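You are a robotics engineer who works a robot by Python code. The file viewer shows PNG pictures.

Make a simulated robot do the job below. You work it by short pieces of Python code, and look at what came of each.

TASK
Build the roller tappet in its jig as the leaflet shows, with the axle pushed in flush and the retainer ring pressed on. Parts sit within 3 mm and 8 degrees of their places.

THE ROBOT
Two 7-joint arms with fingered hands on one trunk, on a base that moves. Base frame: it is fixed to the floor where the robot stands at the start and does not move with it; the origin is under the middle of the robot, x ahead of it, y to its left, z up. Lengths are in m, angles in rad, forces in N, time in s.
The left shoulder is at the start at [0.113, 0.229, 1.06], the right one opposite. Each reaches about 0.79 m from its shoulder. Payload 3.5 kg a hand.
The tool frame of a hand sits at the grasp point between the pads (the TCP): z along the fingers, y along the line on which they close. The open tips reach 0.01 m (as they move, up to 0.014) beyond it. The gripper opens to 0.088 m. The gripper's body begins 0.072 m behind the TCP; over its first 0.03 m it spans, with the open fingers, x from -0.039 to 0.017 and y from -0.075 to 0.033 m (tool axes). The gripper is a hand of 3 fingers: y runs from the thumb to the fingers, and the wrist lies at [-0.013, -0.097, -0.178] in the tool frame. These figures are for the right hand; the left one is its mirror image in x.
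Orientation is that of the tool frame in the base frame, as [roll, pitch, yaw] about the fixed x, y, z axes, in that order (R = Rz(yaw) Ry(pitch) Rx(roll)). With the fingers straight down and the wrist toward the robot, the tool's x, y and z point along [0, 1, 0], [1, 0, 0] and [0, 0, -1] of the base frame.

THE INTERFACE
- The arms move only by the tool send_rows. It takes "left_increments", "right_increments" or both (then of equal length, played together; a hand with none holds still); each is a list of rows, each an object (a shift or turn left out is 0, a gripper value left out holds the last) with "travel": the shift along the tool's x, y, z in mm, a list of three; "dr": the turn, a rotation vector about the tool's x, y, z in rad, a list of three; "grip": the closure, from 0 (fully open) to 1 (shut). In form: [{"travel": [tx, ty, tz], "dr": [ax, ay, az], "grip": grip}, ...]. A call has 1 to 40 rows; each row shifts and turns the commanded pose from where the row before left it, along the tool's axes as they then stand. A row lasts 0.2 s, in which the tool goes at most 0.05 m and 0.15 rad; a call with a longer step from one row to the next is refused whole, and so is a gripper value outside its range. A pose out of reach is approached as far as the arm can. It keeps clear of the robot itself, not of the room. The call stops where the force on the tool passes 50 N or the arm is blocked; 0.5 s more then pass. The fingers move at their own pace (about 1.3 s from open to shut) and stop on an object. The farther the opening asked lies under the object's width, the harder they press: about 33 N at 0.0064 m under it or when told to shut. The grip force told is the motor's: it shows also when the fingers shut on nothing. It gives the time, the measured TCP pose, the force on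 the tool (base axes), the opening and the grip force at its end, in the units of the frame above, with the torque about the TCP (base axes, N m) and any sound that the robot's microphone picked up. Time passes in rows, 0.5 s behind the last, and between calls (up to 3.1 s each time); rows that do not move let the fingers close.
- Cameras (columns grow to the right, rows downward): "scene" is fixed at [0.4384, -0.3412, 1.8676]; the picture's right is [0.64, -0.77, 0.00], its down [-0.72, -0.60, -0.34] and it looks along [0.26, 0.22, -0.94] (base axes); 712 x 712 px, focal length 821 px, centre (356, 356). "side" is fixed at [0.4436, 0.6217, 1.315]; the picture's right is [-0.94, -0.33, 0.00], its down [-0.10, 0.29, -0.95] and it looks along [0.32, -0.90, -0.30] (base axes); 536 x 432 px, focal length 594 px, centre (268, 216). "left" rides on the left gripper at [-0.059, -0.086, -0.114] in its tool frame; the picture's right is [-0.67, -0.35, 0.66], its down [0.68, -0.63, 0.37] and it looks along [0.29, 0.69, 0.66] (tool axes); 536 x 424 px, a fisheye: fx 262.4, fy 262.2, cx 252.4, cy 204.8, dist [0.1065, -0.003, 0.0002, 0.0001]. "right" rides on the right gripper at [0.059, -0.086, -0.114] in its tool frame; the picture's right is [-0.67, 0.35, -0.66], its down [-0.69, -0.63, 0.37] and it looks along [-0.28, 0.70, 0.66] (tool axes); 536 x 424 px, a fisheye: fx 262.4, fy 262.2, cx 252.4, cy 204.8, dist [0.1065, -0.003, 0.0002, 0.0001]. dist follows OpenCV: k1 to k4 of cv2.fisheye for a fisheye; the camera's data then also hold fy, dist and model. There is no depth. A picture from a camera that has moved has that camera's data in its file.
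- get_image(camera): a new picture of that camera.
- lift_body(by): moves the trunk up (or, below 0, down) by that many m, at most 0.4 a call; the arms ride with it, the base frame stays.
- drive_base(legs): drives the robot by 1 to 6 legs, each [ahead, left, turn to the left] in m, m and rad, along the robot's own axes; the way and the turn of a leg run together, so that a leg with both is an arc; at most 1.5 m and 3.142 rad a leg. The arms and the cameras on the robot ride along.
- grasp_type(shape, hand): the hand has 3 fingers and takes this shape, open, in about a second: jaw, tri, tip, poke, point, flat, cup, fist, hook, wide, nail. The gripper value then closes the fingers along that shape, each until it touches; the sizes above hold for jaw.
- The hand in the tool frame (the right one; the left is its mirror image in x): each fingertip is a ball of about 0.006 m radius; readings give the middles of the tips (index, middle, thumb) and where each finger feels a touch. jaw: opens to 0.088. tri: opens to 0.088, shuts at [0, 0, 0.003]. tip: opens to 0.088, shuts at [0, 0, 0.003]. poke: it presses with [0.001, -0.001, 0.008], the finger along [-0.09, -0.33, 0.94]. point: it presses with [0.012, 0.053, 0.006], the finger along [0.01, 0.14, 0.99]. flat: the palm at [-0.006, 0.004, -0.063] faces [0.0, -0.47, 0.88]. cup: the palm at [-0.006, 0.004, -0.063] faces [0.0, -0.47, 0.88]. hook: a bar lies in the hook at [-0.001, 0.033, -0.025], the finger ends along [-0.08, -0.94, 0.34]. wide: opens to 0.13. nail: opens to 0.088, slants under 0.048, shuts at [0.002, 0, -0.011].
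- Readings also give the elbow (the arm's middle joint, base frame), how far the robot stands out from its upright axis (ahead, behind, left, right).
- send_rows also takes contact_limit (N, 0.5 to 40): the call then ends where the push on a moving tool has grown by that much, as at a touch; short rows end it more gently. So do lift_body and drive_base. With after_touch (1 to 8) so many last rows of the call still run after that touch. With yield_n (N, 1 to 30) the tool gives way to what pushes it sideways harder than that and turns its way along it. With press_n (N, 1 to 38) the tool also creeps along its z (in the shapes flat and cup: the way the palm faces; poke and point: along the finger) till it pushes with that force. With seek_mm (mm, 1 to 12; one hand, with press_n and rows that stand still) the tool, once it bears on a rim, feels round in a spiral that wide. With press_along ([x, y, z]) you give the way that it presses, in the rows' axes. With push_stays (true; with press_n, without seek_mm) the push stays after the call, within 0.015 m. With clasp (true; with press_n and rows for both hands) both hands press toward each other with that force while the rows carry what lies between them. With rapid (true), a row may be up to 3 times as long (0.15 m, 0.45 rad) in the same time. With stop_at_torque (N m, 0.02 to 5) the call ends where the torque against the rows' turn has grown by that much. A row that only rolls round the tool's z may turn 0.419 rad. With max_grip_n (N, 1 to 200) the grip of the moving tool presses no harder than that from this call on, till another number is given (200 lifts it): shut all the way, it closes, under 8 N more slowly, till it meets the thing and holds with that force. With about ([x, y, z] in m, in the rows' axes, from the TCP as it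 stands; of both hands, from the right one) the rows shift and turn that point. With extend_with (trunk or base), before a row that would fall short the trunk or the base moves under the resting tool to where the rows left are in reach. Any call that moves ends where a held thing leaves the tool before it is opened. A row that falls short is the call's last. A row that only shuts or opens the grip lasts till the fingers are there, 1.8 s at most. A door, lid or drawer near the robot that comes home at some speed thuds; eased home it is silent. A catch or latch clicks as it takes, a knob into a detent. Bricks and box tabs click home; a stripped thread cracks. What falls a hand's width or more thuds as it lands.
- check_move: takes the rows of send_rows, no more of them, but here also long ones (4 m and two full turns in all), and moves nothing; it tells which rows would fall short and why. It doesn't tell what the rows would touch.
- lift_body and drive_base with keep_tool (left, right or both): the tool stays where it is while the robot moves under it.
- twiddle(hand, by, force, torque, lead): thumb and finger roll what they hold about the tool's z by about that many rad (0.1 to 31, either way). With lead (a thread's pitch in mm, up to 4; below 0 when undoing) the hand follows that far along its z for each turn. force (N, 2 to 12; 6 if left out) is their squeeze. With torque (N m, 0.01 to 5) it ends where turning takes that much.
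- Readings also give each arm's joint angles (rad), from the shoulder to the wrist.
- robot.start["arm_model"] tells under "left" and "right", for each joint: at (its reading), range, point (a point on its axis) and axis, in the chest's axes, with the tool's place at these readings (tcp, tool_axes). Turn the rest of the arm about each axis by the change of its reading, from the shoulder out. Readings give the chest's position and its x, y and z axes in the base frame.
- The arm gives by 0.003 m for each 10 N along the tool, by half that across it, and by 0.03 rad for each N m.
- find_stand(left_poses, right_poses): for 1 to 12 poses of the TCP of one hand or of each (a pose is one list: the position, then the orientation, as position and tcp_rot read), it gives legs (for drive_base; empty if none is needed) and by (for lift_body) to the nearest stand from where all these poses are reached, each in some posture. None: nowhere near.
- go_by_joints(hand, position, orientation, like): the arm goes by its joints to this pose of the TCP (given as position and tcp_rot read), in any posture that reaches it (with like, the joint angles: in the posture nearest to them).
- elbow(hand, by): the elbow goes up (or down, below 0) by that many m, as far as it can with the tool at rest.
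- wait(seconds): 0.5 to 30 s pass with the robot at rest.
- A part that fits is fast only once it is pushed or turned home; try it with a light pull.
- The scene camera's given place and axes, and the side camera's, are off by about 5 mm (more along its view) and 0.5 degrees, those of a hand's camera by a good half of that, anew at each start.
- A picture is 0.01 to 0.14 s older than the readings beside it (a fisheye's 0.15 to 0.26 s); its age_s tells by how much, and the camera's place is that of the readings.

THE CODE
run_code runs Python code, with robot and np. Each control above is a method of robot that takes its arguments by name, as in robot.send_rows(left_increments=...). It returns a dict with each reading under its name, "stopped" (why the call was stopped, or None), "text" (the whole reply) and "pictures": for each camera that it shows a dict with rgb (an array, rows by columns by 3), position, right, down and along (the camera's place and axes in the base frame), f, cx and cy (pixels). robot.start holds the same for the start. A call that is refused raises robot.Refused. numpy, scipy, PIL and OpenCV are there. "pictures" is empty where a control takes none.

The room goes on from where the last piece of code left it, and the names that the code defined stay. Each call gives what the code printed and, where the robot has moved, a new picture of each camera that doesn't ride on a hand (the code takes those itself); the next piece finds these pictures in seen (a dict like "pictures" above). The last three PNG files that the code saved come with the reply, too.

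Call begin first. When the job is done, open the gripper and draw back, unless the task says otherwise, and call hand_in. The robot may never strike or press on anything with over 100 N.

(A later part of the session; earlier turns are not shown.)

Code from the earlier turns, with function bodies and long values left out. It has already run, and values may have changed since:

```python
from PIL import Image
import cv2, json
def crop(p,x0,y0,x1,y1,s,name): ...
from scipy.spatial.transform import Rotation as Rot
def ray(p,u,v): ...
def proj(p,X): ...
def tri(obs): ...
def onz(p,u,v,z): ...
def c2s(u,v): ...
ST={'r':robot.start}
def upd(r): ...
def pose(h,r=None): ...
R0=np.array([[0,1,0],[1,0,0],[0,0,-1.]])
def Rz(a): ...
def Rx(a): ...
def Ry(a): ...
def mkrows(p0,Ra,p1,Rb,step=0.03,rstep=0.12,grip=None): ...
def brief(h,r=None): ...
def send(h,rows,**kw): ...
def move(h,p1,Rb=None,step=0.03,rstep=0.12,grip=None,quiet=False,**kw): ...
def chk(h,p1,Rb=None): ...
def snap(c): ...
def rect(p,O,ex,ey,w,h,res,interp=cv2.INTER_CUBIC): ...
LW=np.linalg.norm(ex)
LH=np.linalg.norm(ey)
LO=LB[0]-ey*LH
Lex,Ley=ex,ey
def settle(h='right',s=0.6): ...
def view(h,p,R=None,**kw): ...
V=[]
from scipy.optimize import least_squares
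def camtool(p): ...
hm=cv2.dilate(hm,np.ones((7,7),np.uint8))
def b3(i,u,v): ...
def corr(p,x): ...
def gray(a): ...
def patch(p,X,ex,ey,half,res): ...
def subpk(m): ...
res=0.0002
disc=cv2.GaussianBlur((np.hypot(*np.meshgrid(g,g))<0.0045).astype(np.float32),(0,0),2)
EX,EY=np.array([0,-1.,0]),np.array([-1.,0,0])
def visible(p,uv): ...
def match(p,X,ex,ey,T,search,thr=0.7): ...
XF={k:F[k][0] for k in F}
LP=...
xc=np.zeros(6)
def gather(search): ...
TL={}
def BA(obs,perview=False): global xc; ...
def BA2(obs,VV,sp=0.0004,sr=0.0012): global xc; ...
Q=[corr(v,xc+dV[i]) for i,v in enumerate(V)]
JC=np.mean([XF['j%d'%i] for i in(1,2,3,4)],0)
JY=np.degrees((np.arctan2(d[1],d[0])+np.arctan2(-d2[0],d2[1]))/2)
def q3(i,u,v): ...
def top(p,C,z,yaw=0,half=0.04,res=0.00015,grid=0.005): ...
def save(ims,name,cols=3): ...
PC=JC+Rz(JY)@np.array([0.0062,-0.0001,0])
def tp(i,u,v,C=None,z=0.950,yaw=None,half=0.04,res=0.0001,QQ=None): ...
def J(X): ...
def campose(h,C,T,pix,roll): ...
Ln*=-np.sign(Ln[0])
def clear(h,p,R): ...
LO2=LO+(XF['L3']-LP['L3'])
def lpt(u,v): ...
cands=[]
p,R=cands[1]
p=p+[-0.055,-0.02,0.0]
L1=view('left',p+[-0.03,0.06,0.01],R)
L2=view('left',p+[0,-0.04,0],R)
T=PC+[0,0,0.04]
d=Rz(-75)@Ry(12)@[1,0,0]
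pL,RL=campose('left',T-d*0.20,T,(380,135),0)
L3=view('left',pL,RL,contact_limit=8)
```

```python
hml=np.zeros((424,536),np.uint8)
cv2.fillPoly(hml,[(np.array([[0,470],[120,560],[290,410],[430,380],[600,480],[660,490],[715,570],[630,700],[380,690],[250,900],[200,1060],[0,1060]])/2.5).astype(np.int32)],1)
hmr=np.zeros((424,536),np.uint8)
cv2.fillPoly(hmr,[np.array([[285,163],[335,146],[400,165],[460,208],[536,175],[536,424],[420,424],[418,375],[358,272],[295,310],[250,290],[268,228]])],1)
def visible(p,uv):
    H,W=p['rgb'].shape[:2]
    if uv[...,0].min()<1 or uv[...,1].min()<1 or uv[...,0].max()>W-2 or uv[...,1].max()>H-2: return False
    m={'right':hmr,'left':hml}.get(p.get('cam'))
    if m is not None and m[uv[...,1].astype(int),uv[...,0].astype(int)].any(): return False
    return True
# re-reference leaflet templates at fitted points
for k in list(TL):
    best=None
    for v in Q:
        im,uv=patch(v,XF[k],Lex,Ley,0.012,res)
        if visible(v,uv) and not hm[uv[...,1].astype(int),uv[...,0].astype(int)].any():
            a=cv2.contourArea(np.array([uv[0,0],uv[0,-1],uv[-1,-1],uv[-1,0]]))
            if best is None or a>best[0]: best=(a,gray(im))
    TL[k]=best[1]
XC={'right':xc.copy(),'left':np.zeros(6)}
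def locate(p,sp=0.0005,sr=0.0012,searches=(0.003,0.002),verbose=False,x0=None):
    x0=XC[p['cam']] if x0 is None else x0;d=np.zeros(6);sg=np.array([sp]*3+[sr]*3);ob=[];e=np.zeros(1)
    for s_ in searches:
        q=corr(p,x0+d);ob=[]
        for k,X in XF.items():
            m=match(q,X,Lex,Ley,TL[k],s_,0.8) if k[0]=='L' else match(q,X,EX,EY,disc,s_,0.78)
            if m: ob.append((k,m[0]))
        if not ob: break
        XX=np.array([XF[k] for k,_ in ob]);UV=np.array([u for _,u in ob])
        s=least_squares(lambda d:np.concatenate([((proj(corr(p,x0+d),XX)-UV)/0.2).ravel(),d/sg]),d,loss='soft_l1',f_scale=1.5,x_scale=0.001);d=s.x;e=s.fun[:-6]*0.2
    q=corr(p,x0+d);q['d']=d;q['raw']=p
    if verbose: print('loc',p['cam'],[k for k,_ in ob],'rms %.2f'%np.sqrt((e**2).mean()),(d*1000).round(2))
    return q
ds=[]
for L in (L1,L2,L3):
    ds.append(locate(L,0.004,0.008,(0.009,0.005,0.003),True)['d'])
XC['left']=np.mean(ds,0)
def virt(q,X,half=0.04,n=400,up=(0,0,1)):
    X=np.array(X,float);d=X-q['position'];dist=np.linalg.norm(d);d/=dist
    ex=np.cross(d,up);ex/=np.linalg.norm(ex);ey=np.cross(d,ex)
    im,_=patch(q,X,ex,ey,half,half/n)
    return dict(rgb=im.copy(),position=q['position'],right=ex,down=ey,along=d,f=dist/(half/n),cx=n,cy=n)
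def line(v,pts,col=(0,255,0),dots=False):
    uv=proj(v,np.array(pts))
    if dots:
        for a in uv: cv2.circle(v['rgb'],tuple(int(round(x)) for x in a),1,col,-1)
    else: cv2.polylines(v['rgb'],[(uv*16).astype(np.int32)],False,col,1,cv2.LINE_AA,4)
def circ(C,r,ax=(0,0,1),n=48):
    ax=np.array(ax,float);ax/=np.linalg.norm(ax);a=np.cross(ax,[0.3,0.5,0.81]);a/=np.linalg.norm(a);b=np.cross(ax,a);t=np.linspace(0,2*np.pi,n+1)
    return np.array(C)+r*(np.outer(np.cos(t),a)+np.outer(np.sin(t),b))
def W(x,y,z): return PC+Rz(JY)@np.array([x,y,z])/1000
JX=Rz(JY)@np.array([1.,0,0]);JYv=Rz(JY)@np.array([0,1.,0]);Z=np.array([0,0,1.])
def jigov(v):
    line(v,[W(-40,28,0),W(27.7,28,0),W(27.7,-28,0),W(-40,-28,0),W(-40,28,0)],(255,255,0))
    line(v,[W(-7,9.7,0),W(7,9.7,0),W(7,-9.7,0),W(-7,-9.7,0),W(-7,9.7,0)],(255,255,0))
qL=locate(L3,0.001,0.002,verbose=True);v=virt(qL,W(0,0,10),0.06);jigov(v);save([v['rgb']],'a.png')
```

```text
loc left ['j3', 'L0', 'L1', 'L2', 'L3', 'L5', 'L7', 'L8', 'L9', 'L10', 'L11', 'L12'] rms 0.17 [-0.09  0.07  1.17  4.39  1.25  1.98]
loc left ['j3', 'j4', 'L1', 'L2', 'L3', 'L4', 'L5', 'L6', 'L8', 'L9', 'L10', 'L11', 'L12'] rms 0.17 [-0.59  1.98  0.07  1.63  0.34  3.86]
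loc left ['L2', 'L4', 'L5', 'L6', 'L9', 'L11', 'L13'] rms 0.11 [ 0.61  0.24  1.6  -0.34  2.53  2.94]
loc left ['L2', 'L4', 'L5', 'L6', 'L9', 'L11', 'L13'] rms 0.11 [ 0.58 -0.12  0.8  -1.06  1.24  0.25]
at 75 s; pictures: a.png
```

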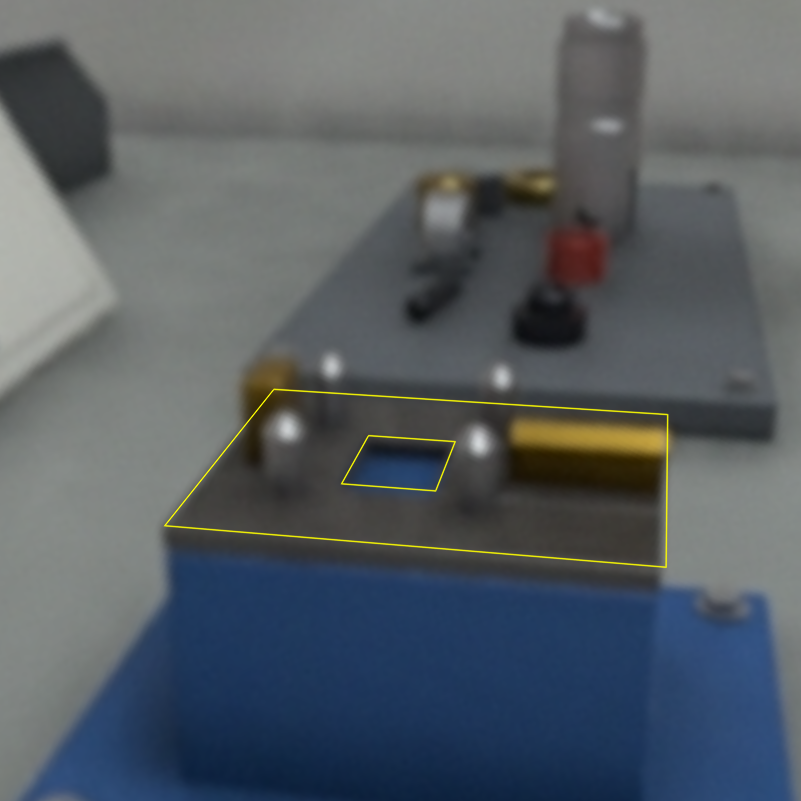

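```python
CMD={}
def goto(h,p,R=None,tol=0.0007,it=2,**kw):
    R=pose(h)[1] if R is None else R
    r=move(h,p,R,quiet=True,**kw)
    for _ in range(it):
        if r['stopped']: break
        settle(h,0.5)
        e=np.array(p)-pose(h)[0]
        if np.linalg.norm(e)<tol*1.5 and Rot.from_matrix(pose(h)[1].T@R).magnitude()<0.008: break
        r=move(h,p,R,quiet=True)
    if r['stopped']: print('STOP',r['stopped'])
    else: settle(h,0.5)
    brief(h);return r
def tipsW(h='right'):
    p,R=pose(h);return p+np.array(ST['r'][h+'_fingertips'])@R.T
def ball(v,C,r=0.006,col=(0,255,255)): line(v,circ(C,r,C-v['position']),col)
RJ=Rz(JY)@R0
upd(robot.grasp_type(shape='tip',hand='right'))
goto('right',W(0,0,55),RJ)
ims=[];ims2=[]
for sh,g_ in [('tip',0.85),('tri',0.85),('nail',0.85),('tip',0.74)]:
    upd(robot.grasp_type(shape=sh,hand='right'));send('right',[{'grip':g_}]);settle(s=1.0)
    q=locate(snap('left'),0.001,0.002);v=virt(q,W(0,0,70),0.04,200)
    q2=locate(snap('right'));v2=virt(q2,W(0,0,60),0.04,200)
    for t in tipsW(): ball(v,t);ball(v2,t)
    ims.append(v['rgb']);ims2.append(v2['rgb']);print(sh,ST['r']['right_grip_width'],J(pose('right')[0]),q2['d']*1000)
save(ims+ims2,'a.png',4)
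```

```text
right t 81.4 pos [ 0.7149 -0.0102  1.0052] rot [-3.14, 0.002, 1.636] F [0.7, -0.3, 0.1] M [-0.02, 0.0, -0.02] w 0.0841 gf 0.1 stop None
tip 0.0124 [-0.3028  0.6931 55.2   ] [ 0.706   0.4352  0.3595  0.6662  1.283  -0.619 ]
tri 0.0145 [-0.3028  0.6931 55.2   ] [ 0.6885  0.4304  0.3739  0.6726  1.3049 -0.6083]
nail 0.0131 [-0.3028  0.6931 55.2   ] [ 0.6912  0.4213  0.3445  0.6598  1.3015 -0.599 ]
tip 0.0214 [-0.3028  0.6931 55.2   ] [ 0.6865  0.4422  0.3688  0.6827  1.3315 -0.6517]
at 97 s; pictures: scene, side, a.png
```

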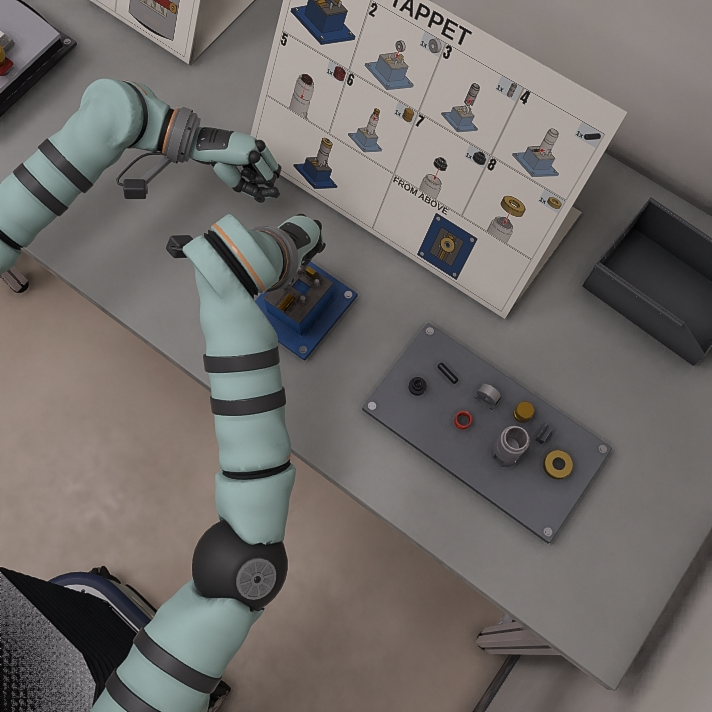

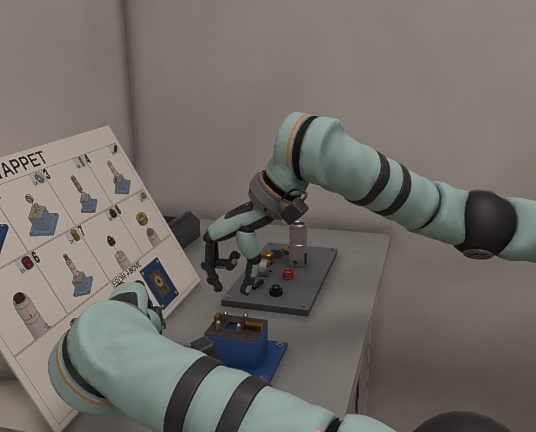

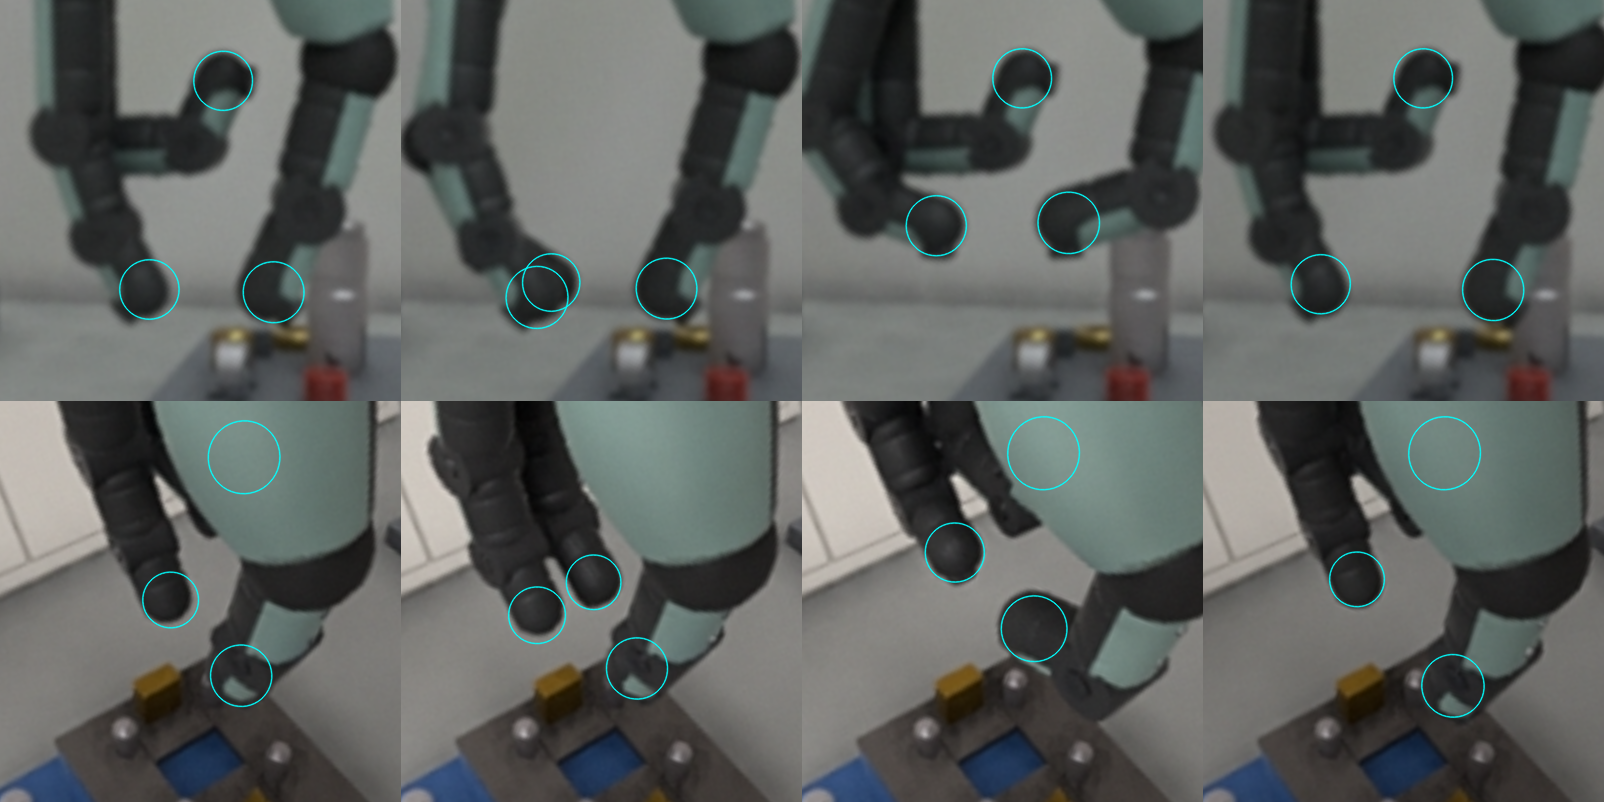

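```python
move('right',[0.74,-0.20,1.02],R0)
V.append(view('right',[0.77,-0.33,1.015],Rz(35)@R0))
V.append(view('right',[0.80,-0.36,1.01],Rz(-15)@R0))
V.append(view('right',[0.70,-0.42,1.02],Rz(40)@R0))
V.append(view('right',[0.70,-0.33,1.02],Rz(0)@R0))
hm_old=hm
dV=BA2(gather(0.003),V)
Q=[corr(v,xc+dV[i]) for i,v in enumerate(V)];XC['right']=xc.copy()
print((dV*1000).round(1)[[0,1,12,13,14,15]])
JC2=np.mean([XF['j%d'%i] for i in(1,2,3,4)],0);print(JC2-JC)
for k in XF:
    if k[0]=='t':print(k,XF[k])
save([V[i]['rgb'] for i in(12,13,14,15)],'a.png',2)
def cyl(v,C,ax,r,L,col=(0,255,0),dots=True):
    ax=np.array(ax,float)
    for s in(-.5,.5): line(v,circ(np.array(C)+s*L*ax,r,ax,36),col,dots)
RC=np.array([0.7655,-0.2665,0.9262])
ims=[]
for i in(0,1,3,11,12,13,14,15):
    v=virt(Q[i],RC,0.022,200);cyl(v,RC,JX,0.013,0.0125);line(v,circ(RC-JX*0.00625,0.0045,JX,16),(255,0,0),True);ims.append(v['rgb'])
save(ims,'b.png',4)
```

```text
right t 99.8 pos [ 0.7404 -0.2011  1.0195] rot [3.139, -0.003, 1.569] F [-0.4, -0.3, 0.1] M [0.02, 0.01, 0.04] w 0.0214 gf 0.1 stop None
right t 101.9 pos [ 0.7631 -0.2983  1.0178] rot [-3.139, 0.002, 2.024] F [-0.2, 1.1, 0.0] M [0.01, -0.03, 0.03] w 0.0214 gf 0.1 stop None
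right t 103.7 pos [ 0.7774 -0.3181  1.0161] rot [3.141, 0.004, 1.789] F [0.2, 0.3, 0.0] M [0.0, -0.02, 0.03] w 0.0214 gf 0.0 stop None
right t 105.9 pos [ 0.6971 -0.4195  1.0177] rot [-3.141, -0.004, 2.27] F [-0.1, 0.0, -0.2] M [0.03, 0.0, -0.01] w 0.0214 gf 0.1 stop None
right t 108.1 pos [ 0.6967 -0.3313  1.0198] rot [-3.14, 0.001, 1.571] F [0.1, -0.1, -0.1] M [-0.02, 0.05, -0.01] w 0.0214 gf 0.1 stop None
rms 0.10136597728276033 [ 0.6158  0.4083  1.2578 -4.3475  5.2473  0.0751]
sd [0.6927 0.5168 0.6946 1.3662 1.1777 1.0706]
[[ 0.2  0.3  0.3 -1.   0.7 -0.3]
 [-0.3  0.3 -0.4 -0.2 -1.  -0.4]
 [ 0.1 -0.1 -0.1  0.4 -0.2 -0.1]
 [ 0.1 -0.2  0.2  0.4  0.4  0.1]
 [-0.1 -0.3 -0.3  0.9  0.5  1.2]
 [ 0.1  0.1  0.1  0.   0.8 -0.9]]
[0.0002 0.     0.0001]
t1 [ 0.6643 -0.1681  0.9143]
t2 [ 0.786  -0.1603  0.9143]
t3 [ 0.8007 -0.4103  0.916 ]
t4 [ 0.6803 -0.4195  0.9132]
at 108 s; pictures: scene, side, a.png, b.png
```

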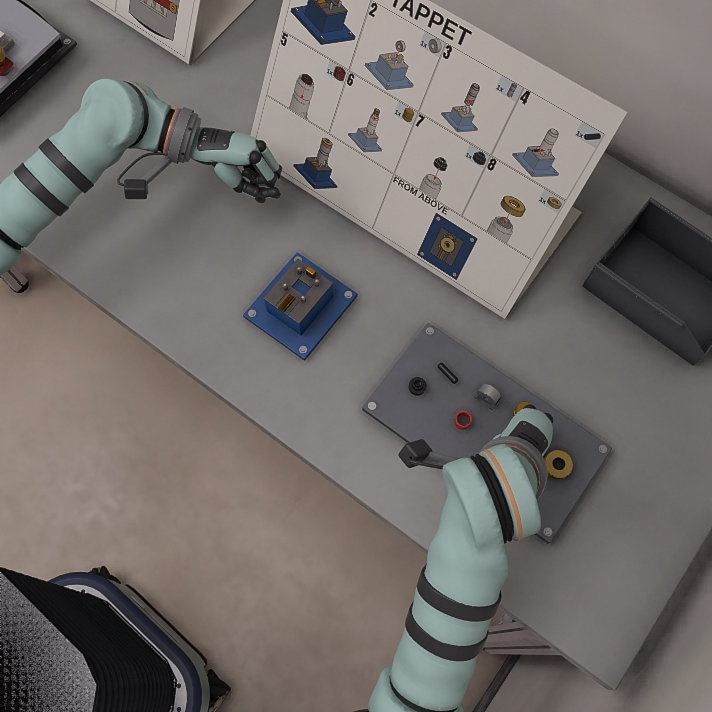

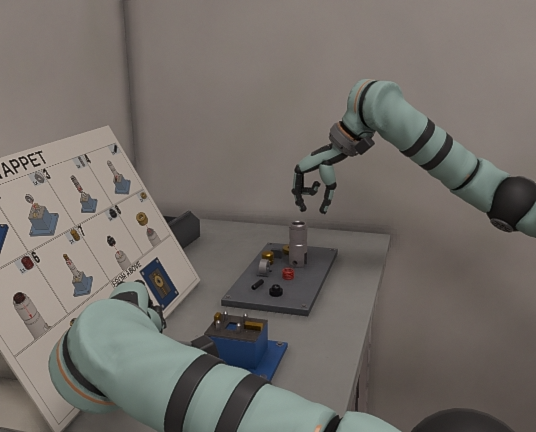

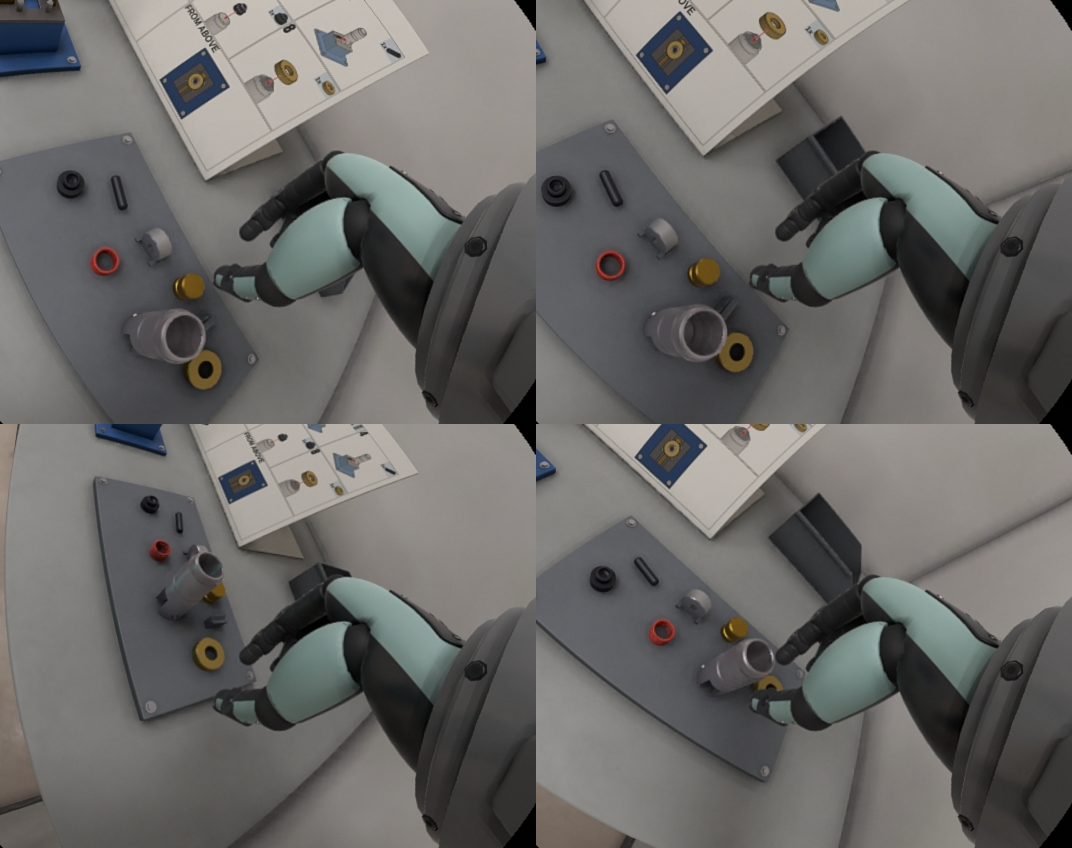

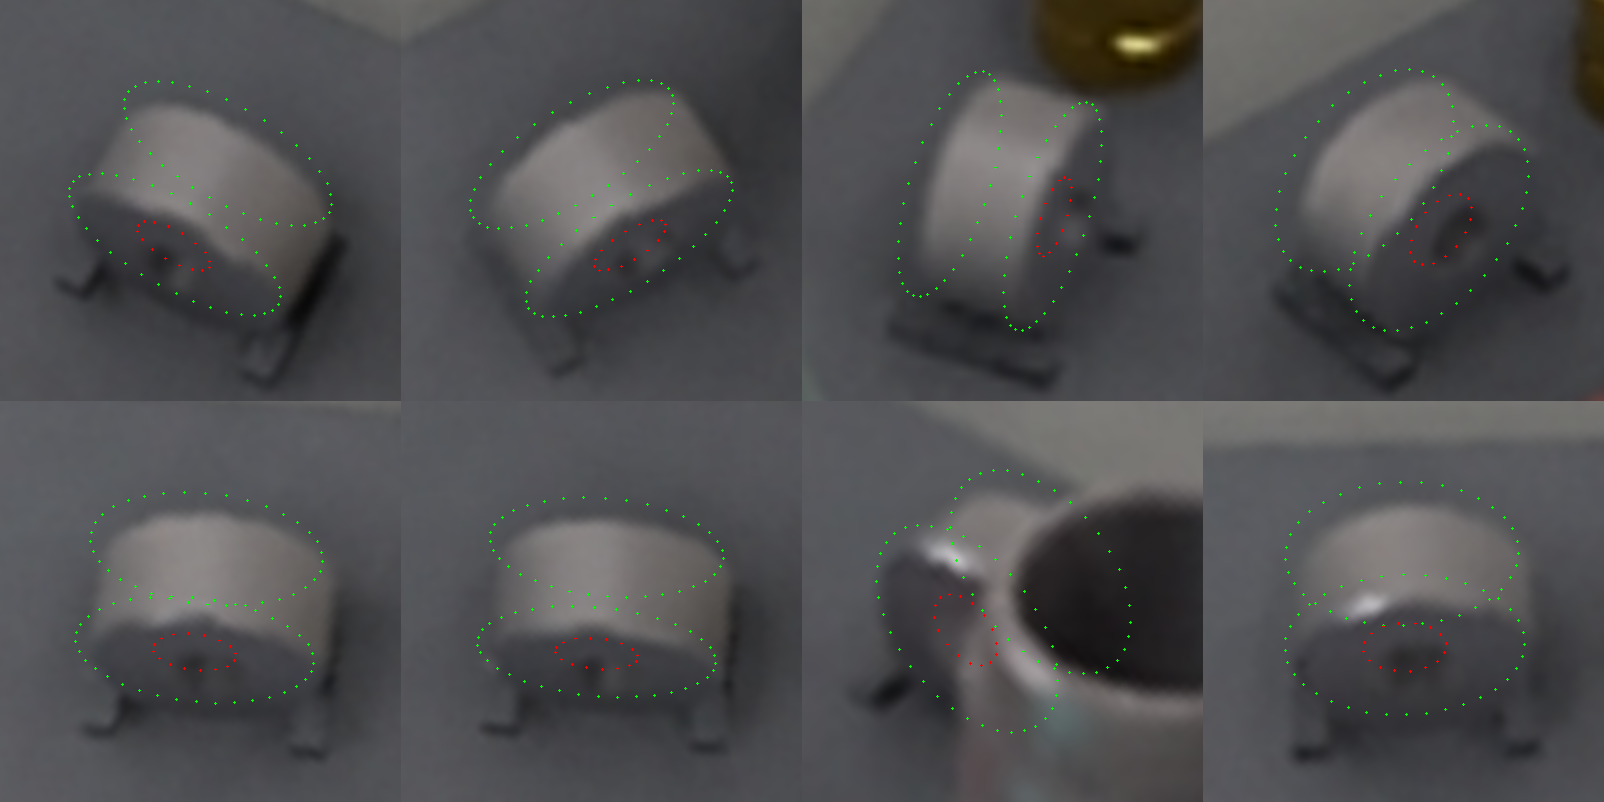

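```python
from scipy.ndimage import map_coordinates, gaussian_filter1d
def edgepts(q,pts,tang,sr=2.0,minmag=3):
    uv=proj(q,pts);t=proj(q,pts+tang*1e-4)-uv;t/=np.linalg.norm(t,axis=1)[:,None]+1e-12;nn=np.stack([-t[:,1],t[:,0]],1)
    s=np.arange(-sr-1,sr+1.01,0.25);S_=uv[:,None,:]+s[None,:,None]*nn[:,None,:]
    I=np.stack([map_coordinates(q['rgb'][...,c].astype(float),[S_[...,1],S_[...,0]],order=3,mode='nearest') for c in range(3)],-1)
    G=np.linalg.norm(gaussian_filter1d(I,1.5,axis=1,order=1),axis=2)*4/np.sqrt(3)
    G[:,:4]=0;G[:,-4:]=0
    k=G.argmax(1);ar=np.arange(len(k));ok=(k>4)&(k<len(s)-5)&(G[ar,k]>minmag)
    kk=np.clip(k,1,len(s)-2);den=G[ar,kk-1]-2*G[ar,kk]+G[ar,kk+1];off=np.where(abs(den)>1e-9,(G[ar,kk-1]-G[ar,kk+1])/(2*np.where(abs(den)>1e-9,den,1)),0)
    e=uv+(s[k]+off*0.25)[:,None]*nn
    return e,nn,ok
def basis(ax):
    ax=np.array(ax,float);ax/=np.linalg.norm(ax);a=np.cross(ax,[0.3,0.5,0.81]);a/=np.linalg.norm(a);return ax,a,np.cross(ax,a)
def arc(C,r,ax,dirv=None,span=360,n=30):
    ax,a,b=basis(ax)
    t0=0 if dirv is None else np.arctan2(np.dot(dirv,b),np.dot(dirv,a))
    t=t0+np.radians(np.linspace(-span/2,span/2,n,endpoint=span<360))
    return np.array(C)+r*(np.outer(np.cos(t),a)+np.outer(np.sin(t),b)),-np.outer(np.sin(t),a)+np.outer(np.cos(t),b)
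def sil(q,C,r,ax,s0,s1,n=8,sides=(-1,1)):
    ax,_,_=basis(ax);d=q['position']-np.array(C);d=d-ax*(d@ax);D_=np.linalg.norm(d);d/=D_;w=np.cross(ax,d);c=r/D_
    P_=[np.array(C)+r*(c*d+sg*np.sqrt(1-c*c)*w)+np.outer(np.linspace(s0,s1,n),ax) for sg in sides]
    return np.vstack(P_),np.tile(ax,(n*len(sides),1))
def cat(*L): return np.vstack([l[0] for l in L]),np.vstack([l[1] for l in L])
def fit(model,x0,qs,srs=(3,2,1.5),prior=None,minmag=3):
    x=np.array(x0,float)
    for sr in srs:
        E=[edgepts(q,*model(x,q),sr,minmag) for q in qs]
        def f(x):
            o=[(((proj(q,model(x,q)[0])-e)*nn).sum(1))[ok] for q,(e,nn,ok) in zip(qs,E)]
            if prior is not None: o.append((x-np.array(x0))/np.array(prior)*0.3)
            return np.concatenate(o)
        s=least_squares(f,x,loss='cauchy',f_scale=0.3,x_scale=0.001);x=s.x
    print('fit n',len(s.fun),'med %.2f'%np.median(abs(s.fun)),x.round(4));return x
def showfit(model,x,qs,C,name,half=0.022,cols=4,n=200):
    ims=[]
    for q in qs:
        v=virt(q,C,half,n);line(v,model(x,q)[0],(0,255,0),True);ims.append(v['rgb'])
    if name: save(ims,name,cols)
    return ims
def mroll(x,q):
    C=x[:3];ax=Rz(np.degrees(x[3]))@[1,0,0];r,w=x[4],x[5];d=q['position']-C
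    return cat(arc(C-ax*w/2,r,ax,d,120,16),arc(C+ax*w/2,r,ax,d,140,16),sil(q,C,r,ax,-w*.35,w*.35,5))
qs=[Q[i] for i in(0,1,3,11,12,13,10,15)]
xr=fit(mroll,[0.7638,-0.2673,0.9255,0.063,0.0128,0.0115],qs);showfit(mroll,xr,qs,xr[:3],'a.png')
```

```text
fit n 318 med 0.25 [ 0.7636 -0.2681  0.9253  0.0341  0.0127  0.0124]
at 108 s; pictures: a.png
```

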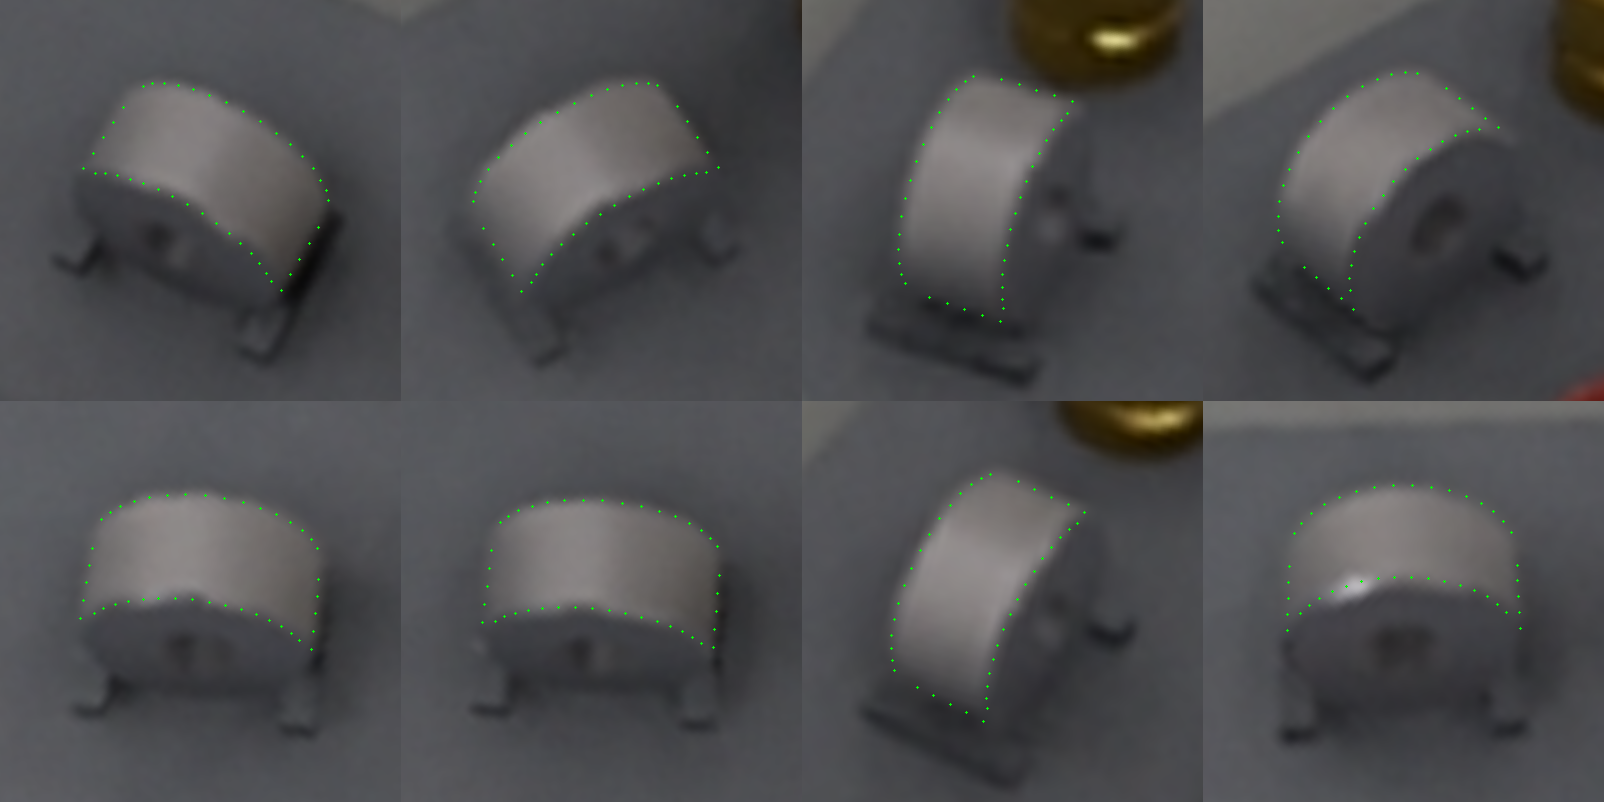

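```python
TZ=0.9124
def mring(x,q): # top annulus: centre, ro, ri
    C=x[:3];d=q['position']-C
    return cat(arc(C,x[3],Z,-d,170,20),arc(C,x[4],Z,None,360,24))
def mdisc(x,q):
    C=x[:3];d=q['position']-C
    return cat(arc(C,x[3],Z,None,360,30))
def maxle(x,q):
    C=x[:3];ax=Rz(np.degrees(x[3]))@[1,0,0];r,w=x[4],x[5];d=q['position']-C;s=np.sign(d@ax)
    return cat(sil(q,C,r,ax,-w*.38,w*.38,12),arc(C-s*ax*w/2,r*.8,ax,d,100,5),arc(C+s*ax*w/2,r*.8,ax,-d,100,5))
def mbody(x,q):
    C=x[:3];d=q['position']-C
    return cat(arc(C,x[4],Z,d,170,20),sil(q,C,x[3],Z,-0.070,-0.012,20))
ims=[]
qs=[Q[i] for i in(0,1,12,13,15,3)];xs=fit(mring,[0.7201,-0.2638,0.926,0.010,0.0075],qs);ims+=showfit(mring,xs,qs,xs[:3],None,0.02,n=130)
qs=[Q[i] for i in(0,1,12,13,15,3)];xp=fit(mdisc,[0.7744,-0.3134,0.9318,0.0105],qs);ims+=showfit(mdisc,xp,qs,xp[:3],None,0.02,n=130)
qs=[Q[i] for i in(1,2,12,13,15,11)];xk=fit(mdisc,[0.7188,-0.1954,0.9261,0.006],qs);ims+=showfit(mdisc,xk,qs,xk[:3],None,0.02,n=130)
qs=[Q[i] for i in(0,1,2,12,13,15)];xa=fit(maxle,[0.7556,-0.2127,0.9165,np.radians(81),0.004,0.031],qs);ims+=showfit(maxle,xa,qs,xa[:3],None,0.02,n=130)
qs=[Q[i] for i in(0,12,13,14)];xg=fit(mring,[0.7535,-0.381,0.921,0.0165,0.007],qs,(5,3,2,1.5));ims+=showfit(mring,xg,qs,xg[:3],None,0.025,n=130)
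save(ims,'a.png',6)
qs=[Q[i] for i in(0,2,3,12,13,14,15,10)];xb=fit(mbody,[0.721,-0.3256,0.9895,0.016,0.0115],qs);showfit(mbody,xb,qs,xb[:3]-[0,0,0.04],'b.png',0.045)
```

```text
fit n 241 med 0.22 [ 0.7197 -0.2637  0.9258  0.008   0.008 ]
fit n 170 med 0.24 [ 0.7741 -0.313   0.9319  0.0107]
fit n 155 med 0.22 [ 0.7186 -0.1951  0.927   0.0048]
fit n 204 med 0.15 [ 0.7558 -0.2126  0.9166  1.4298  0.0042  0.0303]
fit n 176 med 0.16 [ 0.7505 -0.382   0.9219  0.0163  0.0075]
fit n 431 med 0.23 [ 0.7211 -0.3262  0.9903  0.016   0.0118]
at 108 s; pictures: a.png, b.png
```

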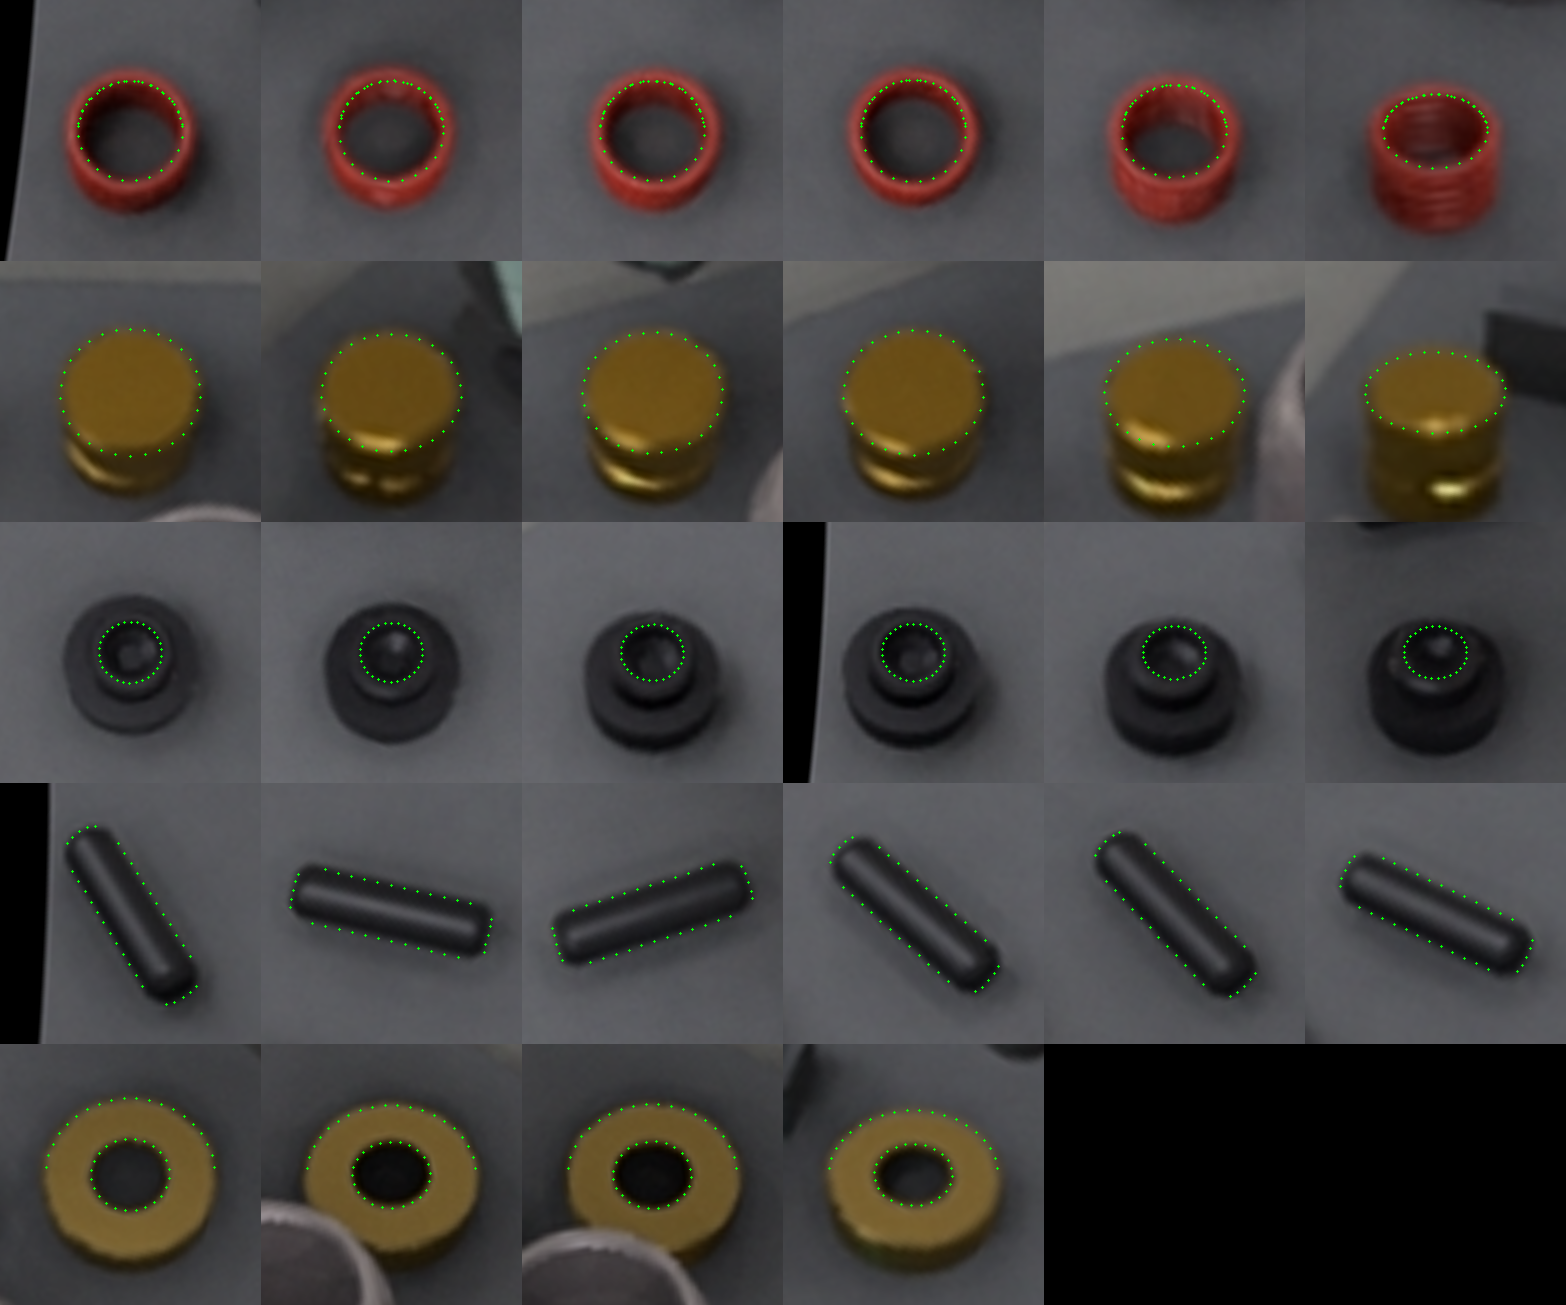

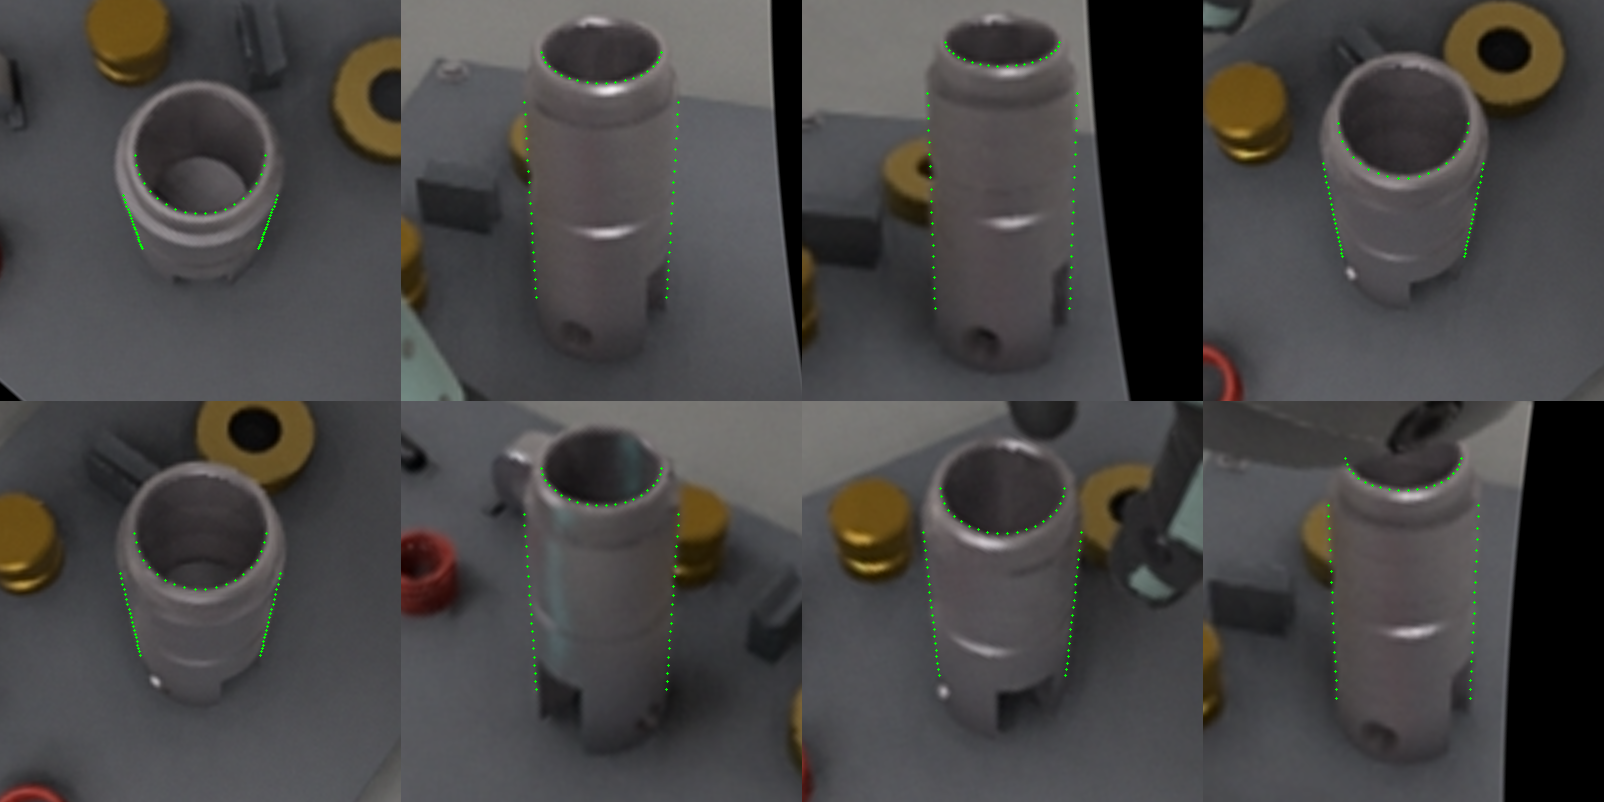

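```python
def unwrap(q,C,r,z0,z1,a0=0,a1=360,ppd=4,res=0.00015,R=np.eye(3)):
    a=np.radians(np.arange(a0,a1,1/ppd));z=np.arange(z1,z0,-res);A,Zz=np.meshgrid(a,z)
    N=np.stack([np.cos(A),np.sin(A),0*A],-1)@R.T;X=np.array(C)+r*N+Zz[...,None]*R[:,2]
    uv=proj(q,X).astype(np.float32);im=cv2.remap(q['rgb'],uv[...,0],uv[...,1],cv2.INTER_CUBIC)
    im=np.clip((im.astype(float)-25)*2.0,0,255).astype(np.uint8)
    im[((q['position']-X)*N).sum(-1)<0]=0
    for k in range(int(np.ceil(a0/10))*10,a1,10):
        x=int((k-a0)*ppd);im[:(12 if k%30==0 else 5),x]=(0,255,0)
        if k%30==0: cv2.putText(im,str(k),(x+2,22),0,0.45,(0,255,0),1)
    for k in np.arange(0,z1,0.005):
        y=int(round((z1-k)/res))
        if 0<=y<im.shape[0]: im[y,::20]=(255,255,0)
    return im
BC=np.array([xb[0],xb[1],TZ])
save([unwrap(Q[i],BC,0.016,-0.003,0.03,20,340,5) for i in(2,3,10,15,14,12)],'a.png',1)
```

```text
at 108 s; pictures: a.png
```

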